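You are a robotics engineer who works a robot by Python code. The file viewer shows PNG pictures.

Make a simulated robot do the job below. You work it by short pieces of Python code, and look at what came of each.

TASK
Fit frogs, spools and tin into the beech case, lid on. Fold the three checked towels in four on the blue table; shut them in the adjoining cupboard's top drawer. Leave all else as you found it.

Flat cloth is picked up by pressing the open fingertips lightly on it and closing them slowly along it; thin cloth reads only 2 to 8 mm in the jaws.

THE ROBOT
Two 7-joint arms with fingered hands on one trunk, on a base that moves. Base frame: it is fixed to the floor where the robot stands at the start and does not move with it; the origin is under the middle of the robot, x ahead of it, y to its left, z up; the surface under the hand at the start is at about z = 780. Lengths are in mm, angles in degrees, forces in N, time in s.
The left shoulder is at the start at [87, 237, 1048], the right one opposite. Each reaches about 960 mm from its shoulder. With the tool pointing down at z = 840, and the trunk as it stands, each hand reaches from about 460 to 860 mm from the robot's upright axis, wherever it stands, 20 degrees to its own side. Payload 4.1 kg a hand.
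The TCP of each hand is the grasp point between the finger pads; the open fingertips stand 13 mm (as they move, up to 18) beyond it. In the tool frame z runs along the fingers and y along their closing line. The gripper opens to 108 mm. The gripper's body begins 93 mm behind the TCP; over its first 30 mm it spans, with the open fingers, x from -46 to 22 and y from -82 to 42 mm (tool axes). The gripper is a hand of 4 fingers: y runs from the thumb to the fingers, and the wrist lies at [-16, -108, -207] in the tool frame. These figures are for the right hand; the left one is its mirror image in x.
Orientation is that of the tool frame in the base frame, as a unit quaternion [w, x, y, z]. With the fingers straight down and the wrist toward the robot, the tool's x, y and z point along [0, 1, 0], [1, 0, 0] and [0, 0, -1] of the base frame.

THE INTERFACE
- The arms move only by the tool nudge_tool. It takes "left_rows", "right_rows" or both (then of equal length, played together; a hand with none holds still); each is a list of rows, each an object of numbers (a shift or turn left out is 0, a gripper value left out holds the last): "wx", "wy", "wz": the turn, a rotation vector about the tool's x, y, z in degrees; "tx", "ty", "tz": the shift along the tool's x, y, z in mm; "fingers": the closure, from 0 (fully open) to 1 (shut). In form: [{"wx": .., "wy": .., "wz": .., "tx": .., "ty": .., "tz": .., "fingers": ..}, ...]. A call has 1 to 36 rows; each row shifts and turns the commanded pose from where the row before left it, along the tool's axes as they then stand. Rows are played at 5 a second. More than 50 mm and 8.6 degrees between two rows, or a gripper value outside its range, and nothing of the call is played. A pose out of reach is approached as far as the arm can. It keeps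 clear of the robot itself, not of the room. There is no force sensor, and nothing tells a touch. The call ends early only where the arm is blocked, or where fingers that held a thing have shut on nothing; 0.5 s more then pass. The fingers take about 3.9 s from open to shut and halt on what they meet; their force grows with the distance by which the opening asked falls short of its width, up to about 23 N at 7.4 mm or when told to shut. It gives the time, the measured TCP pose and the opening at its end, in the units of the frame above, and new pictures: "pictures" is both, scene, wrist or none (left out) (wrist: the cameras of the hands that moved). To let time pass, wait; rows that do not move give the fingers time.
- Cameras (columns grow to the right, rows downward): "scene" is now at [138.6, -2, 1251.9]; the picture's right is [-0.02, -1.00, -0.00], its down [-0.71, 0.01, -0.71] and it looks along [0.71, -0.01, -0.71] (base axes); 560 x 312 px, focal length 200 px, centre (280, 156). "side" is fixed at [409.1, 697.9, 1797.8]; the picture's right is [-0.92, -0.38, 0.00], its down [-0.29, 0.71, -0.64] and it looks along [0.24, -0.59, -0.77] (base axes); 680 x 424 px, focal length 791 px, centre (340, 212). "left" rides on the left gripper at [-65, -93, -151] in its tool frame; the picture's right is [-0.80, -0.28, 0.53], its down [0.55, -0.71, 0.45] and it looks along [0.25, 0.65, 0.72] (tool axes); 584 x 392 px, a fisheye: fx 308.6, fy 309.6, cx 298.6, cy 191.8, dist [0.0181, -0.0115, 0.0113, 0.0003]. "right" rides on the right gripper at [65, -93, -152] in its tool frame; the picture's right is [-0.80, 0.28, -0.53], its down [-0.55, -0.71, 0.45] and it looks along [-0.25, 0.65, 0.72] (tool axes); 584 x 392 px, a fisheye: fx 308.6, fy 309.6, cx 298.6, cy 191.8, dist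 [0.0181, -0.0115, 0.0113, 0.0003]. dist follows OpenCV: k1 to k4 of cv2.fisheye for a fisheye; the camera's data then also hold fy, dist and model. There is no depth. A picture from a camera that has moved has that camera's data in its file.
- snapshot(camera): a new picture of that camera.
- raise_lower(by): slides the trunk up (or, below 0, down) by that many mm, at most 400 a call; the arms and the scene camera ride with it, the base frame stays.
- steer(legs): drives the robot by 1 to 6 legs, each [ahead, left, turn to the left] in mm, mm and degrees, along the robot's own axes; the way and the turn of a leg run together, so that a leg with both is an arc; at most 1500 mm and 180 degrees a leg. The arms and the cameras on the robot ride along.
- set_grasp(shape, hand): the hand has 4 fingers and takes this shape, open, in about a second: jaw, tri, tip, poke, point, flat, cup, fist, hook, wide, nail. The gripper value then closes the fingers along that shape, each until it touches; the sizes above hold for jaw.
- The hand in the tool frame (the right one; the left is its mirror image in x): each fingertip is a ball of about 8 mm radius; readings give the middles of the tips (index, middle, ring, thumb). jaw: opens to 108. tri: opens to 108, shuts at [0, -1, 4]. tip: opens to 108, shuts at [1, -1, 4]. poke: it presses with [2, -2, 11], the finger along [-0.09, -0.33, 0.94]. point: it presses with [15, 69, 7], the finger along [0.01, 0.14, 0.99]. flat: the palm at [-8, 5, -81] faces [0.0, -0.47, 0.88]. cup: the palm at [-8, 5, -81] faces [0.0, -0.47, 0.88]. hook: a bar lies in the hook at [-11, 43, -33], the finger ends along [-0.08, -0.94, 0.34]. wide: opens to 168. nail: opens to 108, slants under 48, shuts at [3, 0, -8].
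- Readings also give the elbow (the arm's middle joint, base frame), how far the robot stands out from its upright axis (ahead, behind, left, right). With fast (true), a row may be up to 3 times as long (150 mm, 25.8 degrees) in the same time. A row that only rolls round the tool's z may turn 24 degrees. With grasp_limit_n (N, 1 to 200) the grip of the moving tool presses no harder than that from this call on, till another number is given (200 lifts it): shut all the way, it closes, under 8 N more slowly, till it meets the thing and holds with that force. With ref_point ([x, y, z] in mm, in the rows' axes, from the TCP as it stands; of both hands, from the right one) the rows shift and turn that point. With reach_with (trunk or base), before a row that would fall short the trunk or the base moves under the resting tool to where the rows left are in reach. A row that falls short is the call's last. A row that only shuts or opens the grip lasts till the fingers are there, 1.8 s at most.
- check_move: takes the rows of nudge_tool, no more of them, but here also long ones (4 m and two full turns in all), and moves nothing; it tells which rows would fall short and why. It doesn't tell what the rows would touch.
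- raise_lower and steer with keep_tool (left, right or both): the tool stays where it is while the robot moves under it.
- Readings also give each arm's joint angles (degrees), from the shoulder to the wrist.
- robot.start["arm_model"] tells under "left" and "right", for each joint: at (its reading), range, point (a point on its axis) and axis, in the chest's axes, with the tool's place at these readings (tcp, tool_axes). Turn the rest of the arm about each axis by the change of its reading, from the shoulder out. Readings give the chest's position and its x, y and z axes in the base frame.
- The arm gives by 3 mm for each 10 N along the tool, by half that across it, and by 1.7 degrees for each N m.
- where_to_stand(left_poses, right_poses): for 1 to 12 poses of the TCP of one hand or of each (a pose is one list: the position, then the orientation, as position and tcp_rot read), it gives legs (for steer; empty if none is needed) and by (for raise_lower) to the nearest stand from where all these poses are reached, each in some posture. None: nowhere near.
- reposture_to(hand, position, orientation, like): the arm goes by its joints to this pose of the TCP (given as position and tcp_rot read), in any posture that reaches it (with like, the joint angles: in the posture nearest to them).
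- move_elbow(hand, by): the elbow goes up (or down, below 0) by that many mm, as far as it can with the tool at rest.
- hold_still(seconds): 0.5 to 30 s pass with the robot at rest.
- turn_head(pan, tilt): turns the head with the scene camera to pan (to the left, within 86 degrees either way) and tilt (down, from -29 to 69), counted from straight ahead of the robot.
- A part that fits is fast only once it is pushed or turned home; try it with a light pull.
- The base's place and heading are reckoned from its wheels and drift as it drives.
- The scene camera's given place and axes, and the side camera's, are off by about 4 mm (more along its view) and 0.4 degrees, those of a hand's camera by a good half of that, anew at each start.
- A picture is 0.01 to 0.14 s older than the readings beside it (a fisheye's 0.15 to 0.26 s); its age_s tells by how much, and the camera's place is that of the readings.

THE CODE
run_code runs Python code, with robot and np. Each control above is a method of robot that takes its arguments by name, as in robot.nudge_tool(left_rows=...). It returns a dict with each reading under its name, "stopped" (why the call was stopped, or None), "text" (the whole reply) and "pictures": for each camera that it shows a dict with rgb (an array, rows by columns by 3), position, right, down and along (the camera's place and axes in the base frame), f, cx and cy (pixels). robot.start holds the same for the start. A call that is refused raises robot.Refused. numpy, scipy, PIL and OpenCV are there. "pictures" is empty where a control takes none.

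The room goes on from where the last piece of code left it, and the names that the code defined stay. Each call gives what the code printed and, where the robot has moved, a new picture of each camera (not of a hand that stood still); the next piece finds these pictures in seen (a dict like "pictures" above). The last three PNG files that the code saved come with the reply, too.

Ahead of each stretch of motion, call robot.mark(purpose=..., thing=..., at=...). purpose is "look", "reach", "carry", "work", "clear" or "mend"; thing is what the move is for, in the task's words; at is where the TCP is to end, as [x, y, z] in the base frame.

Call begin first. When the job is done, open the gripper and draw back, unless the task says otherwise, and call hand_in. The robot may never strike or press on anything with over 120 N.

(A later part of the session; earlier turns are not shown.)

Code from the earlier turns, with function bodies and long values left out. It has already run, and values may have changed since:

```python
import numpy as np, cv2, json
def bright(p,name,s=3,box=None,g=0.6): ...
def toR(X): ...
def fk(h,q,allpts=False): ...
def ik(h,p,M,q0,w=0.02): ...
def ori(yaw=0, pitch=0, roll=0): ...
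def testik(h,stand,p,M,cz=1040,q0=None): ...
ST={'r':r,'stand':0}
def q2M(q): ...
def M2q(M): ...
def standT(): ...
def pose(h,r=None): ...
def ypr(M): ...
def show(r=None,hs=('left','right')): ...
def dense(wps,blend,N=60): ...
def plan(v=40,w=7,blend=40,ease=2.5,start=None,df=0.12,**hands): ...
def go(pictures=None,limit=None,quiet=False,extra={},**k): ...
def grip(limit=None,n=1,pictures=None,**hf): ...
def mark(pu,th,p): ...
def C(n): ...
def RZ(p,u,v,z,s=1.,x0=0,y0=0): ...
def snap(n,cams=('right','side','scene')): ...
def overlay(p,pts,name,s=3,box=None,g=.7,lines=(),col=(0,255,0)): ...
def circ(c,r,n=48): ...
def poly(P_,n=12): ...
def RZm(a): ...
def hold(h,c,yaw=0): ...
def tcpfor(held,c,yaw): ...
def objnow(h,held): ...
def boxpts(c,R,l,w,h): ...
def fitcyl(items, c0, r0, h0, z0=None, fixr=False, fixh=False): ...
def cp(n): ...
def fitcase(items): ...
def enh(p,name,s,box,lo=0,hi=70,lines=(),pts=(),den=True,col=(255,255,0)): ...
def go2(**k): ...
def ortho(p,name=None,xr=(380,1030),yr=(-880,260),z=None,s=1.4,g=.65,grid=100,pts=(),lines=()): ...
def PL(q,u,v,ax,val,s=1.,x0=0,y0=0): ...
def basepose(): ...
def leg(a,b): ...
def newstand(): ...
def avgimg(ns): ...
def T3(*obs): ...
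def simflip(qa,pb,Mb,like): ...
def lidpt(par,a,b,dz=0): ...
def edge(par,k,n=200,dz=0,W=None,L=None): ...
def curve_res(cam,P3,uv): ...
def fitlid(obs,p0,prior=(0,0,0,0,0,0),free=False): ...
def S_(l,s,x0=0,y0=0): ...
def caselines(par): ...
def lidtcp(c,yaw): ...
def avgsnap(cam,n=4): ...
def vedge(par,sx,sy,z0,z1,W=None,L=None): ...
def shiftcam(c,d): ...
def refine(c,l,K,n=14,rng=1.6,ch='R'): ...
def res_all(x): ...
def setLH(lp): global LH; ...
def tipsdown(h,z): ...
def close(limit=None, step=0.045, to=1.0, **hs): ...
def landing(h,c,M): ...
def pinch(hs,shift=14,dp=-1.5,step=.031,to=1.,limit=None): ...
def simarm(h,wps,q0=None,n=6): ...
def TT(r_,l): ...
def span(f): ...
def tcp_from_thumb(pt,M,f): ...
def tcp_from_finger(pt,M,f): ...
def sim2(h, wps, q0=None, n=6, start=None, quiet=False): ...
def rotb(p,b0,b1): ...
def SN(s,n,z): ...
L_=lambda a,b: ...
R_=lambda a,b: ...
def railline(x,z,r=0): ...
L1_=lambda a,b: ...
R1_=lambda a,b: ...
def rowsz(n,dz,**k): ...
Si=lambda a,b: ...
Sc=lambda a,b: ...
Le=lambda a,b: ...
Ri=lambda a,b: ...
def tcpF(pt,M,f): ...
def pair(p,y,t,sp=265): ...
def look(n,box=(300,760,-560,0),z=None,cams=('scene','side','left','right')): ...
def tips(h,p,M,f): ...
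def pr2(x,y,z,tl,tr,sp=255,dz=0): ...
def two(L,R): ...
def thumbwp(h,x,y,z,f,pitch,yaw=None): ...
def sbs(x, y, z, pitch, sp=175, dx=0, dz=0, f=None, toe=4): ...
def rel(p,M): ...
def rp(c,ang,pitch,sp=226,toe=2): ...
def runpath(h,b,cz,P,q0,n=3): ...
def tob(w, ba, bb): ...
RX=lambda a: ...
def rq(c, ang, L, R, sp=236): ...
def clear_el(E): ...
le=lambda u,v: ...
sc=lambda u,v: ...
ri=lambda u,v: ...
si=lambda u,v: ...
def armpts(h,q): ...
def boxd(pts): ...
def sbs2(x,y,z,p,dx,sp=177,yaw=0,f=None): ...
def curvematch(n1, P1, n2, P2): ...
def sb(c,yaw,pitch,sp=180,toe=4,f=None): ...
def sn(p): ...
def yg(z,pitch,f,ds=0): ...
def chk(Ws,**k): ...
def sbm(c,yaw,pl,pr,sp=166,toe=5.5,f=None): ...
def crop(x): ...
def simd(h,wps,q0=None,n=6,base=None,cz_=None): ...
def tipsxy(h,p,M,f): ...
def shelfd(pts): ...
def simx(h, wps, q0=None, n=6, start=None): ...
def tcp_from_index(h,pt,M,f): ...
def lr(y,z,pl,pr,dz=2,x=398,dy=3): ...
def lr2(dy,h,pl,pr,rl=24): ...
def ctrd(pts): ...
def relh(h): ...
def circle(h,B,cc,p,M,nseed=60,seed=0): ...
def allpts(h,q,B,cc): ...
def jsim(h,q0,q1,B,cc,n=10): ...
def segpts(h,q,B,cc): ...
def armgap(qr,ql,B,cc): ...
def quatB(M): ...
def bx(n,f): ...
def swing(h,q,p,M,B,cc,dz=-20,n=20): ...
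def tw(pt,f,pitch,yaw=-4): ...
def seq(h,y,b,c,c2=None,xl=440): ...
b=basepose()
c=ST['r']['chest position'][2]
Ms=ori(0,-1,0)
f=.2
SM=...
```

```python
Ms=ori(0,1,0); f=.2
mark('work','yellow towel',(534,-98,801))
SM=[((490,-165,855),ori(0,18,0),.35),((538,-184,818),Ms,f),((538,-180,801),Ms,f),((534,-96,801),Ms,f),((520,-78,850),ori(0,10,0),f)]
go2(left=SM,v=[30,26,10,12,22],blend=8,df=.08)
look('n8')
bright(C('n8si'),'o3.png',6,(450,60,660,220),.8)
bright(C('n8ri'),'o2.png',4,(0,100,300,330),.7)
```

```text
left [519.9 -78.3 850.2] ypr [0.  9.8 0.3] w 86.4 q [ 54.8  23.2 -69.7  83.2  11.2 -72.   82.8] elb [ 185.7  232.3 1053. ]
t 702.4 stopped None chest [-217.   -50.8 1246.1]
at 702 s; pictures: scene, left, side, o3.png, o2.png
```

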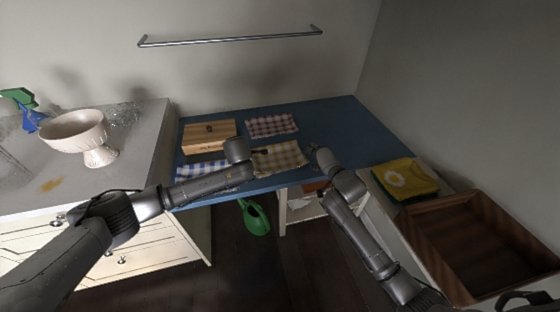

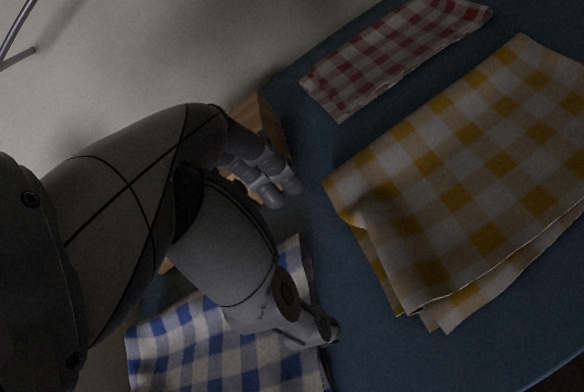

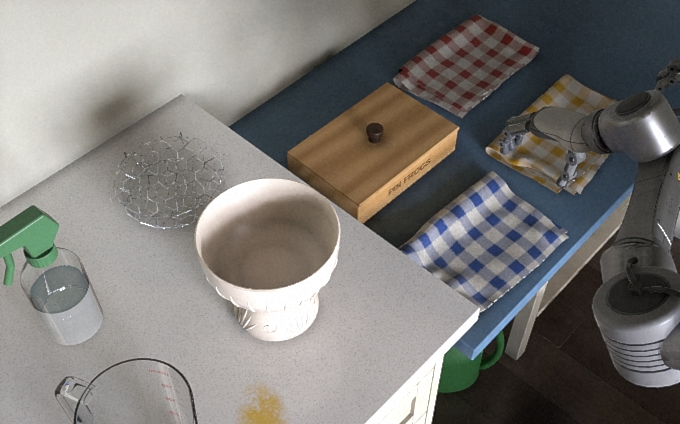

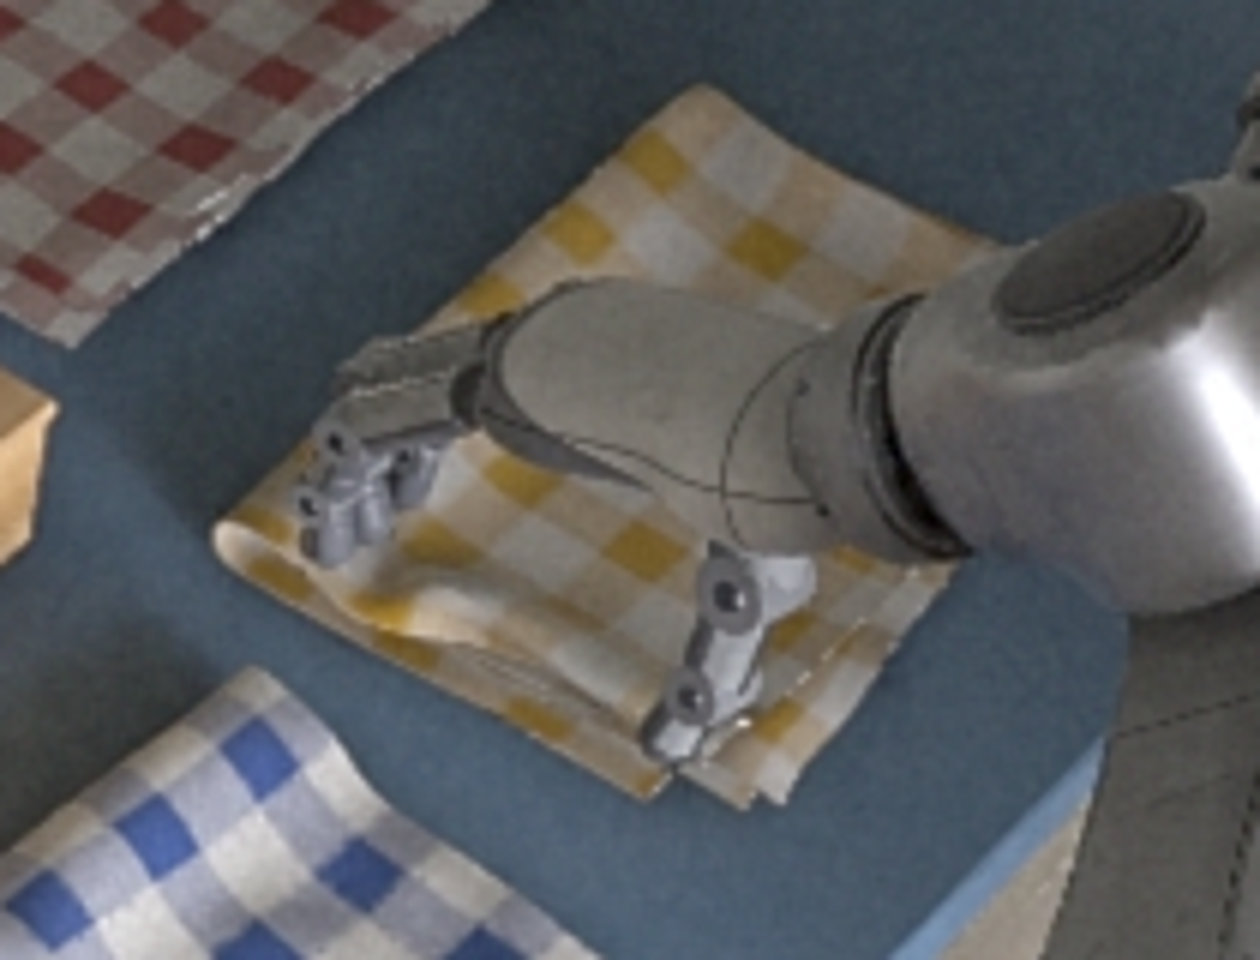

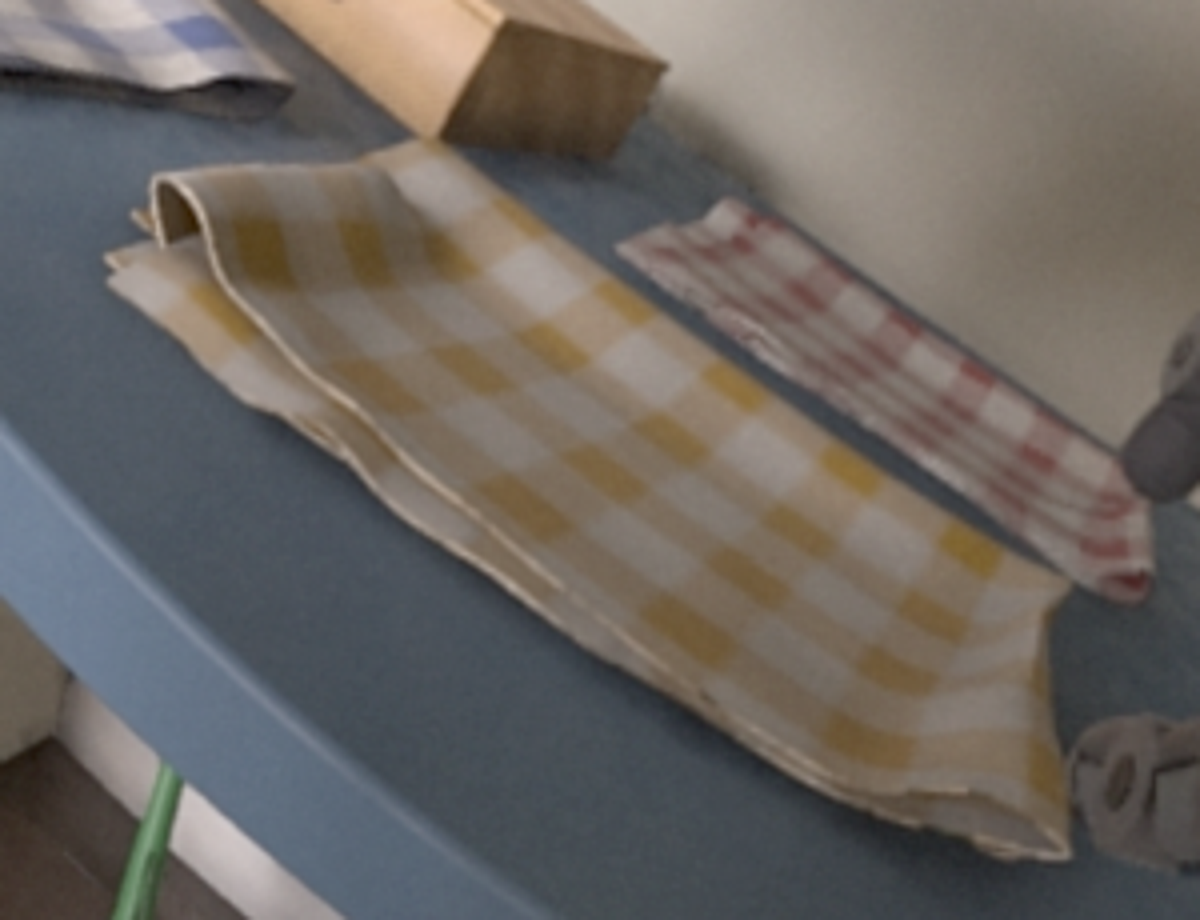

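```python
bright(C('n7sc'),'o1.png',5,(0,140,240,312),.9)
bright(C('n8si'),'o2.png',4,(380,280,600,424),1.0)
print(ST['r']['stands out'])
```

```text
[830.0, 290.0, 380.0, 430.0]
at 702 s; pictures: o1.png, o2.png
```

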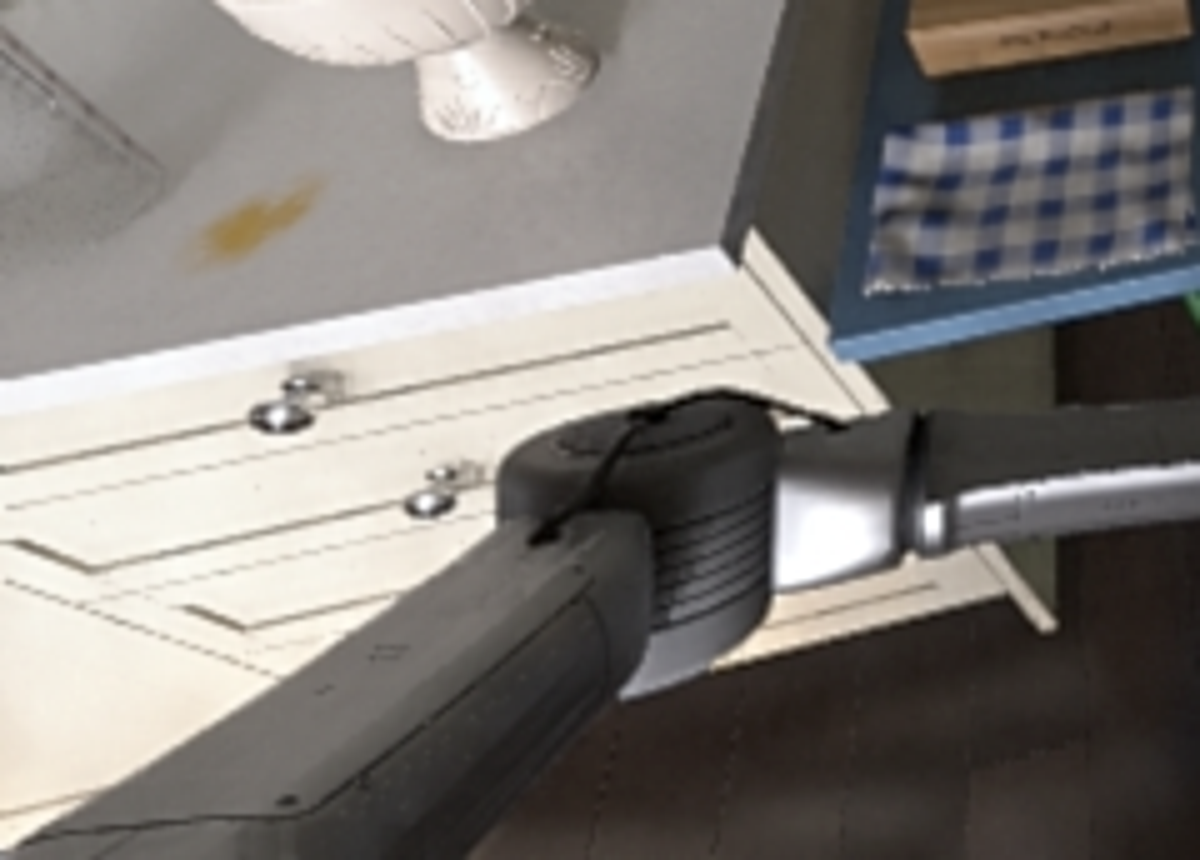

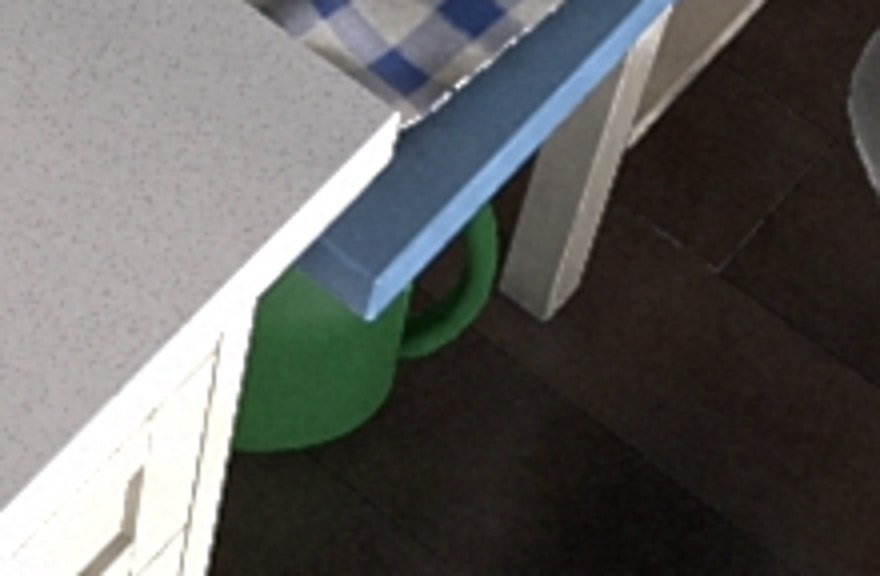

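```python
b=basepose(); c=ST['r']['chest position'][2]
for P,ya in ((75,0),(85,0),(70,-10)):
    M=ori(ya,P,0); B2=(-330,400,-3.6); print(P,ya)
    q=simx('left',[(b,c,np.array([380,134,845.]),M)])
    simx('left',[(B2,c,np.array([424,584,801.]),M),(B2,c,np.array([250,584,801.]),M),(B2,c,np.array([70,584,801.]),M)],q0=q,start=(B2,c,(275,584,845),M))
print(testik('left',b,(380,134,845),M,c)[2].round())
```

```text
75 0
left [380. 134. 845.] q [ 28.  44. -85.  83. -79. -89. 137.] e 0.0 el [ 57. 400. 991.] shelf 555 box 572 q6 [-89. -71.]
left [424. 584. 801.] q [ 38.  29. -84.  45. -76. -77. 158.] e 0.0 el [ 13. 753. 981.] shelf 791 box 1165 q6 [-86. -77.]
left [250. 584. 801.] q [ 25.  40. -86.  76. -81. -91. 141.] e 0.0 el [-65. 834. 969.] shelf 809 box 1165 q6 [-91. -79.]
left [ 70. 584. 801.] q [  12.   43.  -93.   90.  -93. -104.  131.] e 0.0 el [-149.  863.  952.] shelf 911 box 1165 q6 [-104.  -93.]
85 0
left [380. 134. 845.] q [ 29.  39. -87.  73. -84. -97. 143.] e 0.0 el [ 66. 375. 978.] shelf 560 box 570 q6 [-97. -71.]
left [424. 584. 801.] q [ 38.  20. -85.  25. -81. -85. 169.] e 0.0 el [ 12. 696. 961.] shelf 811 box 1165 q6 [-95. -85.]
left [250. 584. 801.] q [ 26.  35. -87.  65. -86. -99. 147.] e 0.0 el [-60. 806. 954.] shelf 828 box 1165 q6 [-99. -88.]
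left [ 70. 584. 801.] q [  14.   39.  -93.   80.  -97. -112.  135.] e 0.0 el [-141.  841.  939.] shelf 914 box 1165 q6 [-112. -101.]
70 -10
left [380. 134. 845.] q [ 27.  49. -82.  86. -84. -76. 143.] e 0.0 el [  46.  432. 1013.] shelf 552 box 580 q6 [-76. -64.]
left [424. 584. 801.] q [ 38.  35. -82.  50. -85. -67. 164.] e 0.0 el [  12.  790. 1000.] shelf 777 box 1205 q6 [-74. -67.]
left [250. 584. 801.] q [ 24.  46. -83.  80. -87. -79. 146.] e 0.0 el [-74. 868. 991.] shelf 795 box 1205 q6 [-79. -69.]
left [ 70. 584. 801.] q [ 10.  49. -89.  94. -97. -92. 136.] e 0.0 el [-161.  898.  979.] shelf 909 box 1205 q6 [-92. -81.]
[[-142.  111. 1247.]
 [-124.  182. 1251.]
 [ -60.  260. 1196.]
 [  95.  421. 1045.]
 [ 132.  379.  950.]
 [ 155.  190.  814.]
 [ 207.  181.  830.]]
at 702 s; pictures: none, as the robot has not moved
```

```python
mark('reach','top drawer',(300,584,845))
go2(left=[((440,-10,875),ori(0,38,0),.3),((372,134,850),ori(0,75,0),.42)],v=40,w=8,blend=50)
r=robot.steer(legs=[leg(basepose(),np.array((-300,400,-3.6)))]);ST['r']=r;newstand(); show(); print(basepose())
r=robot.turn_head(pan=12,tilt=38); ST['r']=r
look('d0')
bright(C('d0sc'),'o1.png',3,None,1.0); bright(C('d0le'),'o2.png',2,None,1.0); bright(C('d0ri'),'o3.png',2,None,1.0)
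```

```text
left [372.4 134.1 847.7] ypr [ 0.4 75.3 -0.7] w 62.7 q [ 26.6  44.6 -82.3  85.1 -81.  -88.3 135.9] elb [ 31.9 407.6 989. ]
t 705.7 stopped None chest [-218.1  -49.5 1245.7]
left [299.8 578.3 848. ] ypr [ 0.1 75.3 -0.5] w 62.7 q [ 26.7  44.7 -82.3  85.  -80.9 -88.2 136. ] elb [-40.  853.6 989. ]
right [359.6 110.  865.5] ypr [ 7.8 43.  -0. ] w 35.8 q [  5.4  19.2 -16.7 103.1  -5.8 -22.9  25.6] elb [-204.6   33.8  884. ]
t 708.5 stopped None chest [-291.8  395.4 1245.7]
[-296.8  395.7   -4. ]
at 710 s; pictures: scene, right, left, side, o1.png, o2.png, o3.png
```

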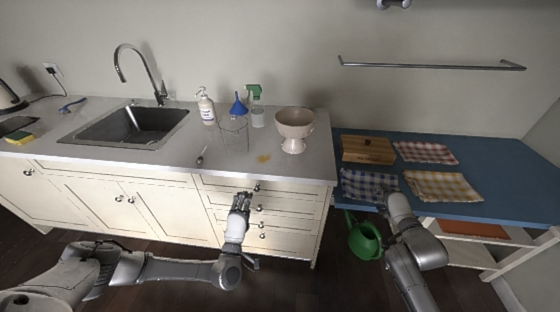

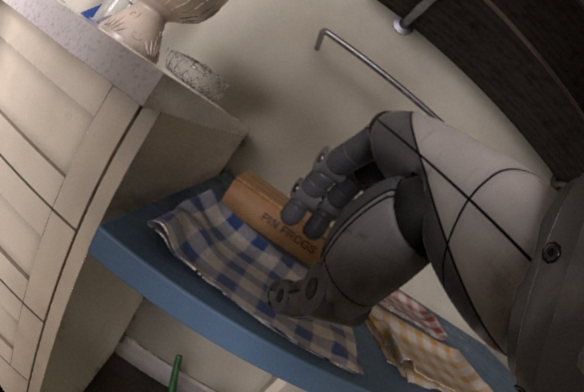

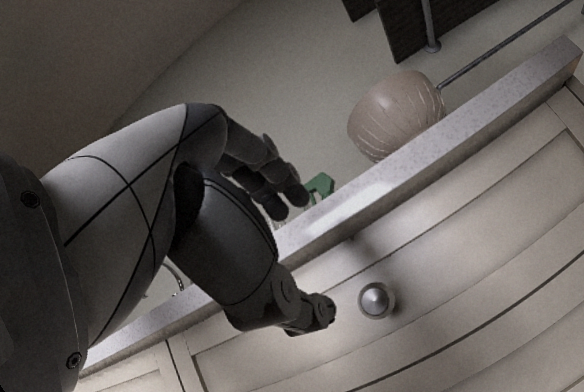

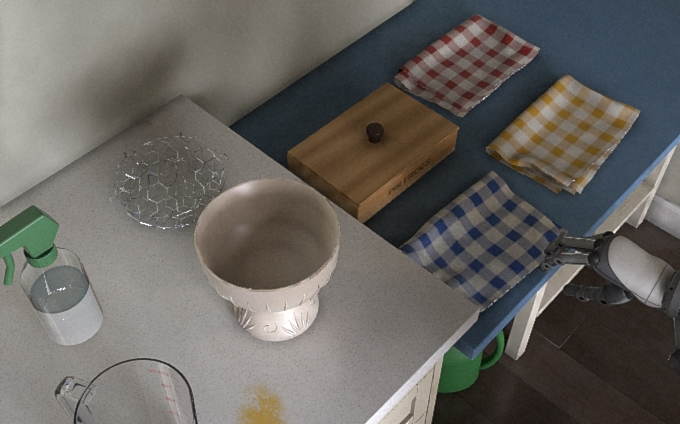

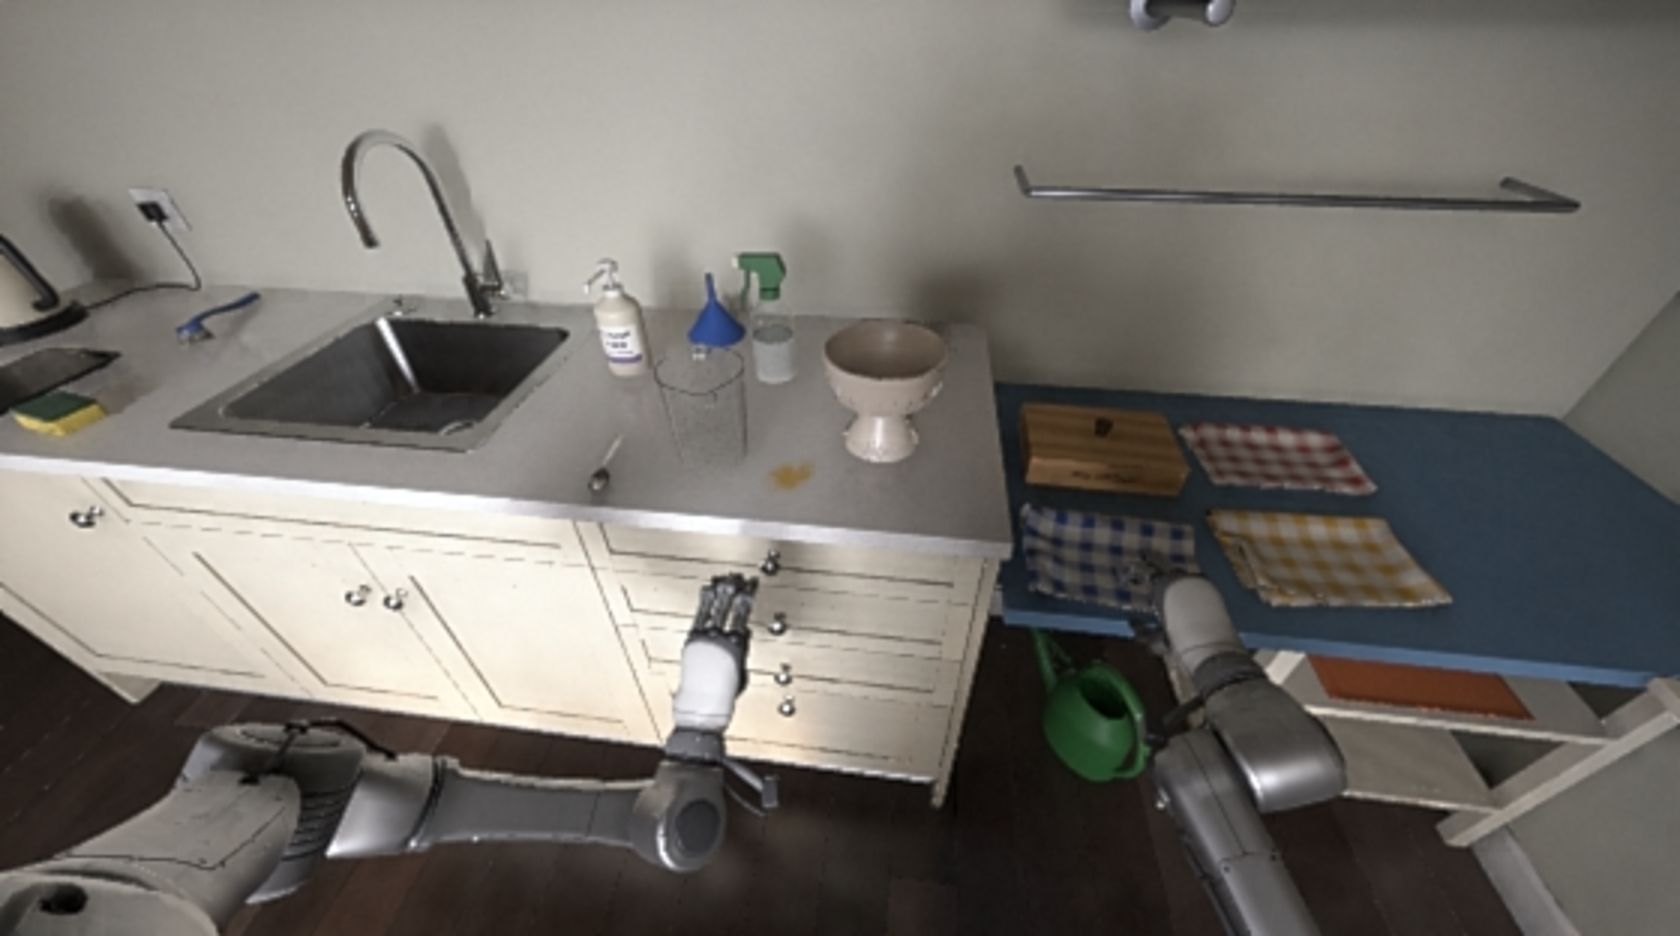

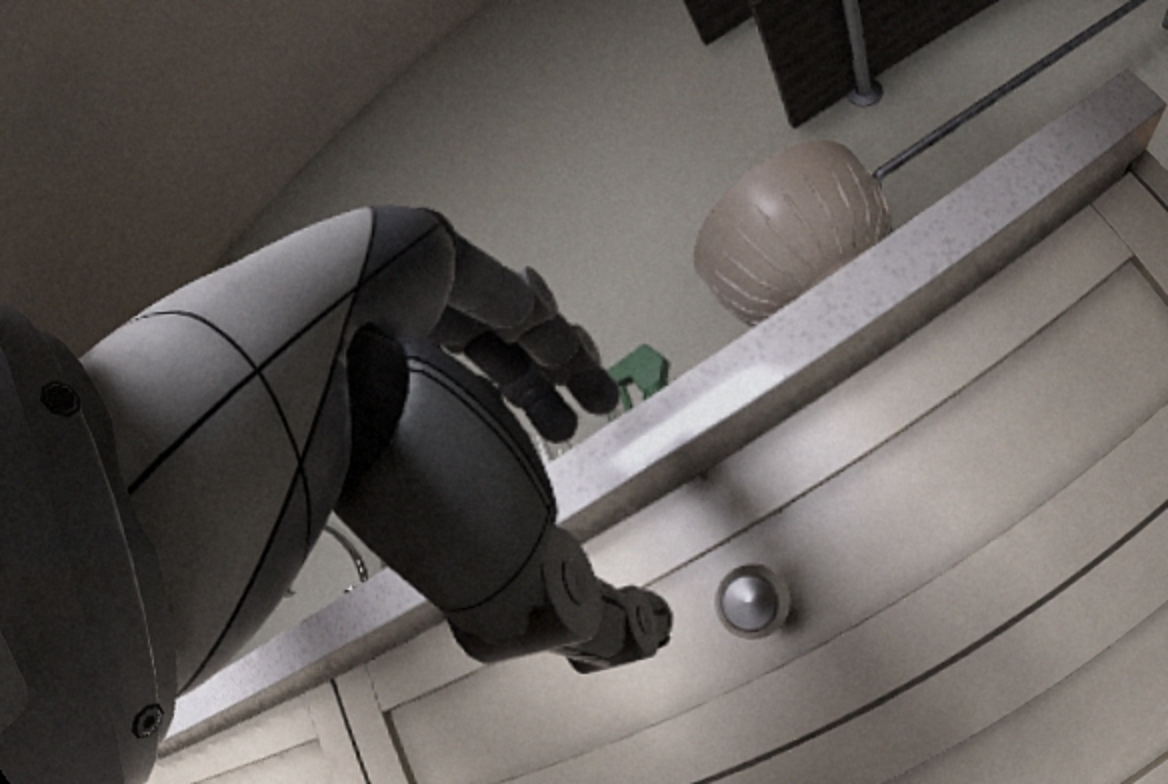

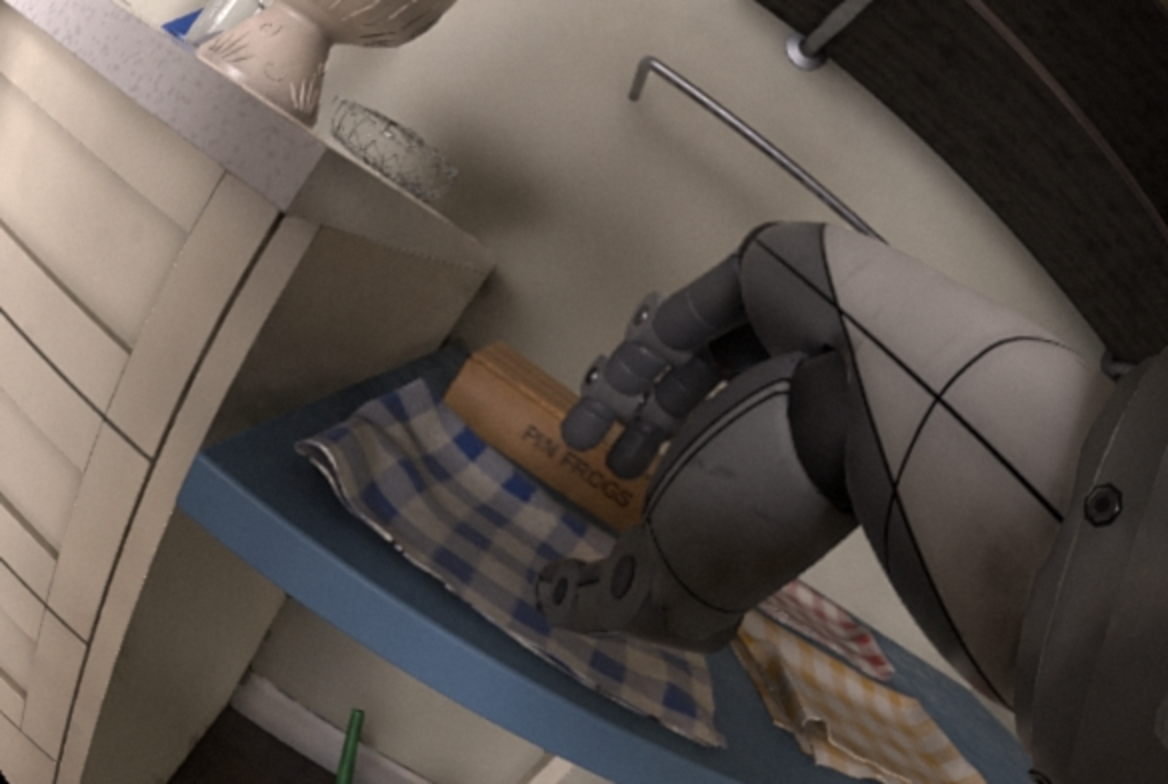

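```python
bright(C('d0sc'),'o1.png',10,(190,160,345,240),1.3)
bright(C('d0le'),'o2.png',10,(340,265,410,335),1.0)
print(T3(('d0sc',770,567,3,0,0),('d0le',748,602,2,0,0)))
print('counter corner top',T3(('d0le',1127,68,2,0,0),('d0ri',322,148,2,0,0)),T3(('d0le',1127,68,2,0,0),('d0sc',1013,544,3,0,0)))
print('counter corner bot',T3(('d0le',1164,105,2,0,0),('d0ri',286,211,2,0,0)))
print('panel corner TR',T3(('d0le',1133,259,2,0,0),('d0ri',190,236,2,0,0)))
print('table corner',T3(('d0sc',1003,611,3,0,0),('d0ri',199,452,2,0,0)))
print(C('d0le')['position'],toR(C('d0le')['position']))
```

```text
(array([408.4, 578.8, 808.6]), [1.0, 1.0])
counter corner top (array([390.6, 258.1, 910.4]), [1.4, 1.4]) (array([393.3, 257.8, 913.2]), [1.7, 1.7])
counter corner bot (array([393.4, 257.5, 883.5]), [1.0, 1.0])
panel corner TR (array([434.6, 316. , 840.9]), [0.5, 0.5])
table corner (array([402.4, 246.3, 774.7]), [2.6, 2.6])
[300.3 437.9 797.8] [128.8 515.1 797.8]
at 710 s; pictures: o1.png, o2.png
```

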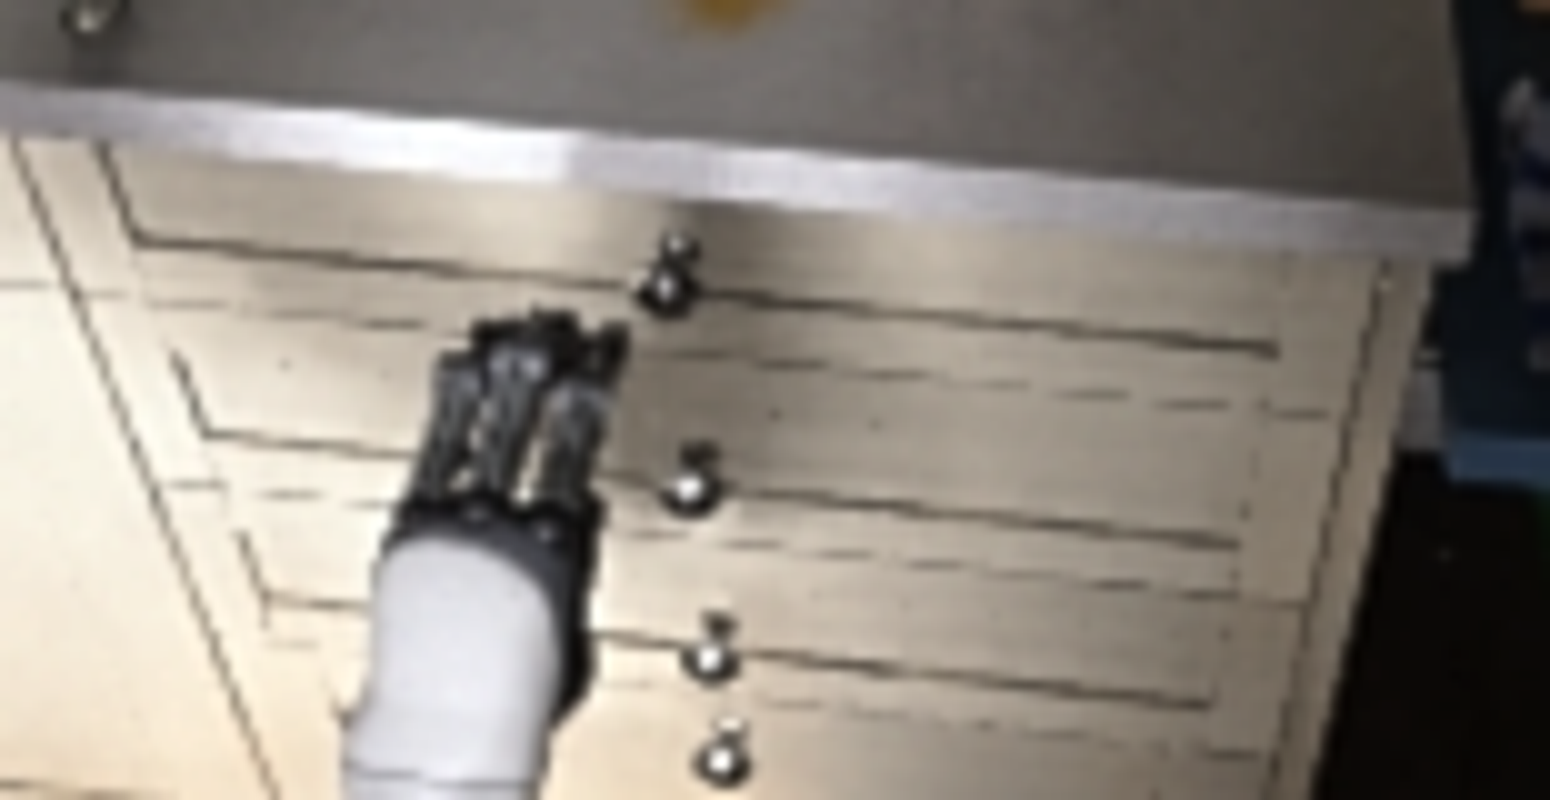

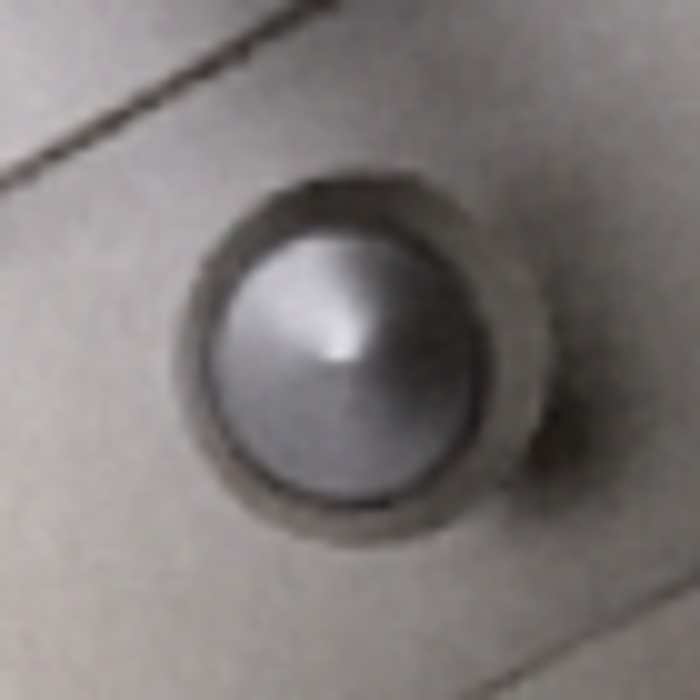

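```python
K=T3(('d0sc',667,288,10,190,160),('d0le',360,358,10,340,265)); print('head',K)
print('foot',PL(C('d0sc'),678+1900,245+1600,2,K[0][2],10))
print('old view',PL(C('n7sc'),280,415+700,2,K[0][2],5),PL(C('n7sc'),300,385+700,2,K[0][2],5))
print('panel BR',T3(('d0sc',1278,352,10,190,160),('d0ri',128,378,2,0,0)))
print('drawer BR',T3(('d0sc',1338,415,10,190,160),('d0ri',152,459,2,0,0)))
print('panel BL',T3(('d0sc',137,243,10,190,160),('d0le',416,783,2,0,0)))
print('panel TL',PL(C('d0le'),386,711,0,434,2),'drawer L',PL(C('d0le'),333,682,0,434,2),PL(C('d0le'),375,783,0,434,2))
for uv in ((700,783),(950,665),(1166,502),(750,520),(1000,345),(700,715),(1000,545)): print(uv,PL(C('d0le'),*uv,0,434,2))
for uv in ((600,530),(800,400),(1000,245)): print('lip',PL(C('d0le'),*uv,0,393,2))
```

```text
head (array([410.2, 578.3, 808. ]), [1.8, 1.8])
foot [434.9 580.8 808. ]
old view [412.  578.5 808. ] [434.2 576.4 808. ]
panel BR (array([445.5, 316.1, 759.3]), [3.5, 3.5])
drawer BR (array([441.7, 284. , 730.3]), [0.4, 0.4])
panel BL (array([425.2, 828.8, 787.9]), [3.1, 3.1])
panel TL [434.  836.1 841.1] drawer L [434.  880.8 875.7] [434.  873.3 796.4]
(700, 783) [434.  648.4 734.9]
(950, 665) [434.  512.3 733.6]
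(1166, 502) [434.  381.7 736.8]
(750, 520) [434.  563.3 844.9]
(1000, 345) [434.  410.2 848.7]
(700, 715) [434.  632.  768.5]
(1000, 545) [434.  464.9 769.7]
lip [393.  621.3 869.6]
lip [393.  511.6 872. ]
lip [393.  393.7 878.2]
at 710 s; pictures: none, as the robot has not moved
```

```python
for uv in ((10,82),(700,140),(1472,210)): print(RZ(C('d0sc'),*uv,911,10,190,160))
print(RZ(C('d0sc'),10,456,911,3), RZ(C('d0sc'),985,325,911,3))
b=basepose(); c=ST['r']['chest position'][2]
for P,ya in ((85,-6),(82,-8)):
    M=ori(ya,P,0)
    simx('left',[(b,c,np.array([x,578.3,807.]),M) for x in (350,414,250,150,60)])
```

```text
[395.5 840.8 911. ]
[398.3 556.  911. ]
[398.5 259.9 911. ]
[ 389.4 1732.6  911. ] [1013.5  260.4  911. ]
left [350. 578. 807.] q [ 30.  34. -85.  56. -88. -91. 157.] e 0.0 el [  3. 791. 966.] shelf 839 box 1166 q6 [-91. -88.]
left [414. 578. 807.] q [ 35.  29. -84.  42. -87. -86. 165.] e 0.0 el [ 31. 753. 968.] shelf 811 box 1182 q6 [-90. -86.]
left [250. 578. 807.] q [ 23.  39. -87.  70. -92. -98. 148.] e 0.0 el [-41. 828. 961.] shelf 826 box 1182 q6 [-98. -88.]
left [150. 578. 807.] q [  16.   42.  -90.   79.  -98. -104.  141.] e 0.0 el [-85. 849. 954.] shelf 887 box 1182 q6 [-104.  -99.]
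left [ 60. 578. 807.] q [  10.   42.  -93.   84. -104. -110.  135.] e 0.0 el [-128.  857.  946.] shelf 919 box 1182 q6 [-110. -105.]
left [350. 578. 807.] q [ 30.  37. -85.  60. -88. -88. 157.] e 0.0 el [  4. 805. 975.] shelf 835 box 1167 q6 [-88. -87.]
left [414. 578. 807.] q [ 35.  32. -85.  47. -86. -83. 164.] e 0.0 el [ 32. 770. 977.] shelf 804 box 1190 q6 [-87. -83.]
left [250. 578. 807.] q [ 24.  41. -87.  73. -91. -95. 148.] e 0.0 el [-40. 840. 970.] shelf 820 box 1190 q6 [-95. -85.]
left [150. 578. 807.] q [  17.   44.  -91.   82.  -97. -101.  141.] e 0.0 el [-85. 860. 963.] shelf 882 box 1190 q6 [-101.  -96.]
left [ 60. 578. 807.] q [  10.   44.  -94.   86. -104. -107.  136.] e 0.0 el [-127.  867.  954.] shelf 917 box 1190 q6 [-107. -102.]
at 710 s; pictures: none, as the robot has not moved
```

```python
Mk=ori(-6,84,0)
mark('reach','top drawer',(413,578,807))
go2(left=[((355,580,809),Mk,.5),((413,578.3,807),Mk,.5)],v=[24,14],blend=15)
look('d1',cams=('scene','left'))
bright(C('d1le'),'o2.png',4,(200,120,440,330),.9)
bright(C('d1sc'),'o1.png',10,(220,160,300,230),1.3)
print(T3(('d0le',360,358,10,340,265),('d0sc',667,288,10,190,160)))
```

```text
left [413.3 578.7 806.4] ypr [-5. 84. -1.] w 53.8 q [ 34.8  31.3 -82.1  45.9 -87.3 -85.4 163.1] elb [ 13.3 764.6 971. ]
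t 712.2 stopped None chest [-291.7  396.5 1245.7]
(array([410.2, 578.3, 808. ]), [1.8, 1.8])
at 712 s; pictures: scene, left, side, o2.png, o1.png
```

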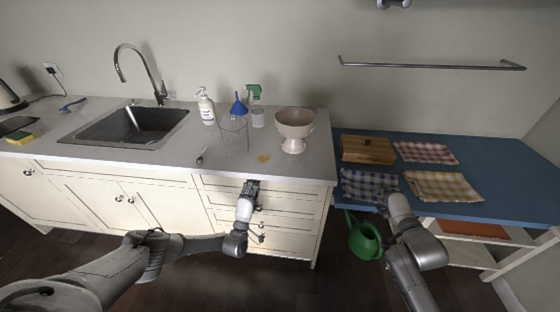

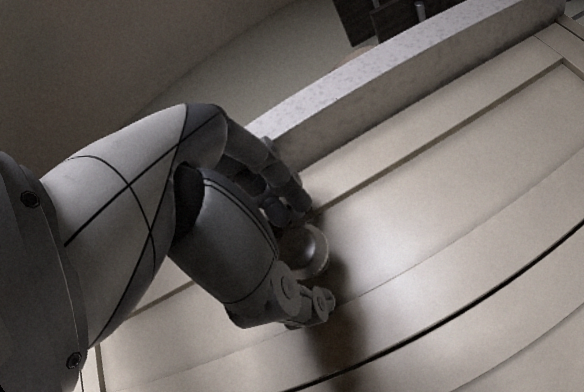

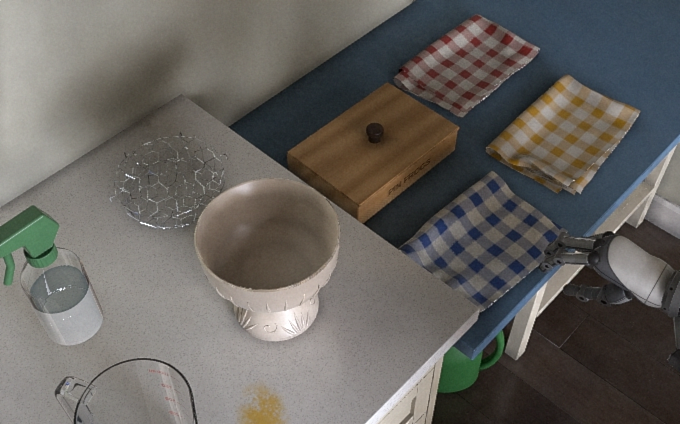

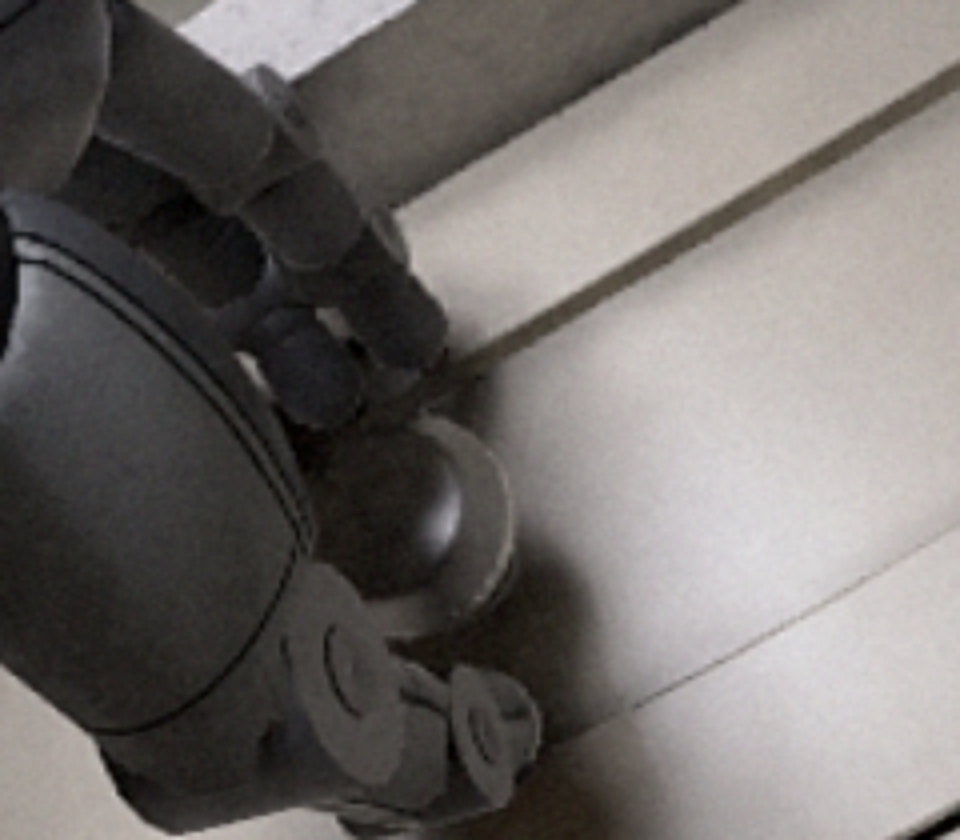

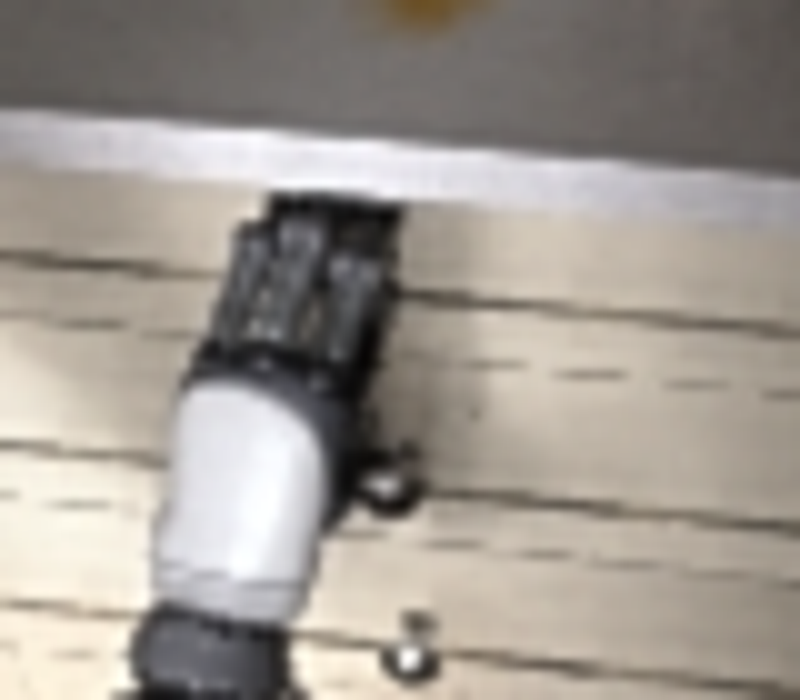

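```python
print(T3(('d0le',360,358,10,340,265),('d1le',403,526,4,200,120)))
print(T3(('d0le',360,358,10,340,265),('d1le',403,526,4,200,120),('d0sc',667,288,10,190,160)))
print('panel',T3(('d0le',1133,259,2,0,0),('d1le',561,58,1,0,0)))
```

```text
(array([410.8, 577.1, 807.8]), [0.6, 0.6])
(array([410.5, 578.1, 807.9]), [1.6, 0.5, 2.1])
panel (array([434.4, 317.2, 842. ]), [1.0, 1.0])
at 712 s; pictures: none, as the robot has not moved
```

```python
mark('work','top drawer',(250,577,807))
close(limit=200,step=.08,to=1.,left=1)
r=robot.hold_still(seconds=.5); ST['r']=r; print(r['left_grip_width'],r['left_fingertips'])
p,M=pose('left'); print(p,ypr(M))
go2(left=[((385,578,807),Mk,1),((330,577.6,807),Mk,1)],v=[6,12],blend=10)
print(ST['r']['left_fingertips'])
look('d2',cams=('scene','left'))
bright(C('d2sc'),'o1.png',6,(170,140,370,280),1.1)
```

```text
left w 25.3 [[-8.4, 19.1, 4.0], [10.1, 19.7, 2.6], [27.3, 16.5, -0.2], [0.4, -23.8, 2.7]] [413.  578.7 805.8] None 715.8
25.3 [[-8.0, 17.8, 3.9], [10.2, 18.5, 2.9], [27.3, 16.5, -0.2], [0.4, -23.8, 2.7]]
[413.  578.7 806. ] [-4.5 83.8 -1.5]
left [332.7 578.1 807.3] ypr [-5.2 84.1 -0.7] w 23.7 q [ 29.4  37.1 -84.2  62.  -88.4 -91.6 153.6] elb [-20.7 807.4 969. ]
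t 719.2 stopped None chest [-289.8  397.1 1245.9]
[[-7.9, 17.1, 4.0], [10.4, 19.2, 3.1], [27.3, 16.5, -0.2], [1.7, -23.3, 2.7]]
at 719 s; pictures: scene, left, side, o1.png
```

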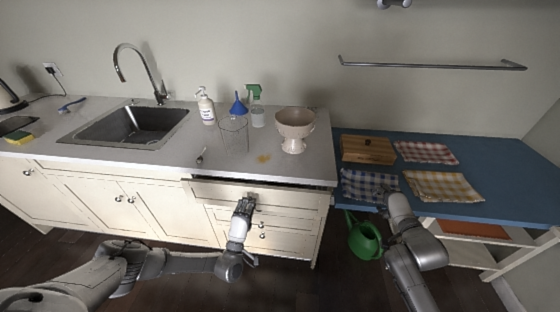

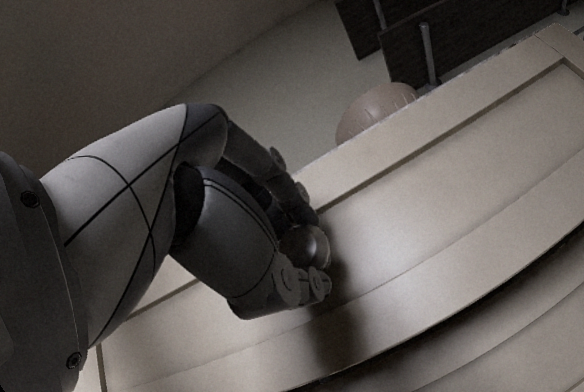

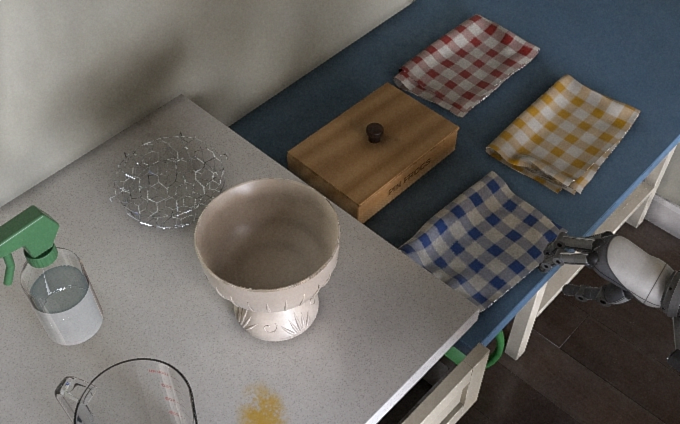

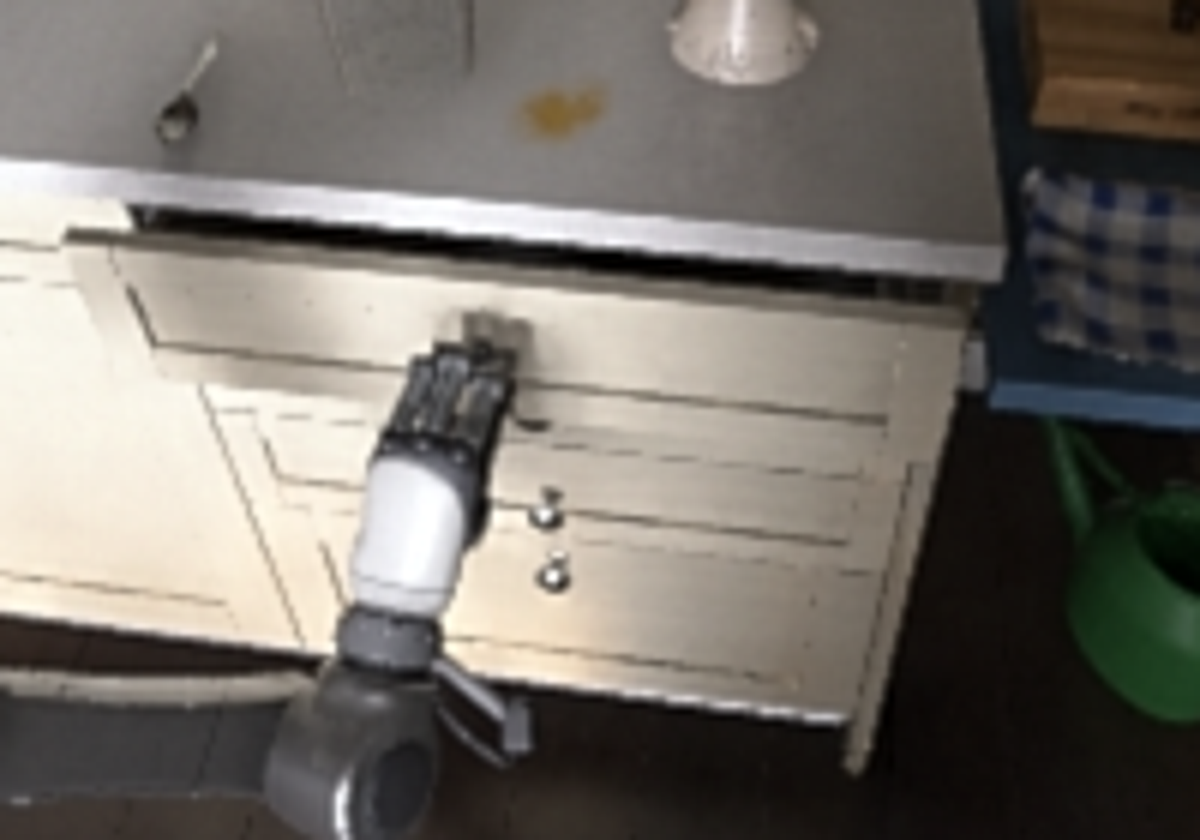

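```python
mark('work','top drawer',(122,576,807))
go2(left=[((122,576.4,807),Mk,1)],v=18)
print(ST['r']['left_fingertips'])
look('d3',cams=('scene','left','side','right'))
bright(C('d3sc'),'o1.png',6,(140,140,370,312),.8)
bright(C('d3si'),'o2.png',4,(380,280,640,424),.8)
```

```text
left [122.2 577.2 807.3] ypr [-4.5 84.1 -1.4] w 24.3 q [  10.4   42.4  -83.1   82.9 -104.3 -101.   138.8] elb [-140.2  859.   947. ]
t 722.7 stopped None chest [-291.5  397.5 1245.8]
[[-9.5, 16.9, 2.7], [10.4, 18.7, 2.9], [27.3, 16.5, -0.2], [1.7, -23.3, 2.7]]
at 723 s; pictures: scene, left, side, o1.png, o2.png
```

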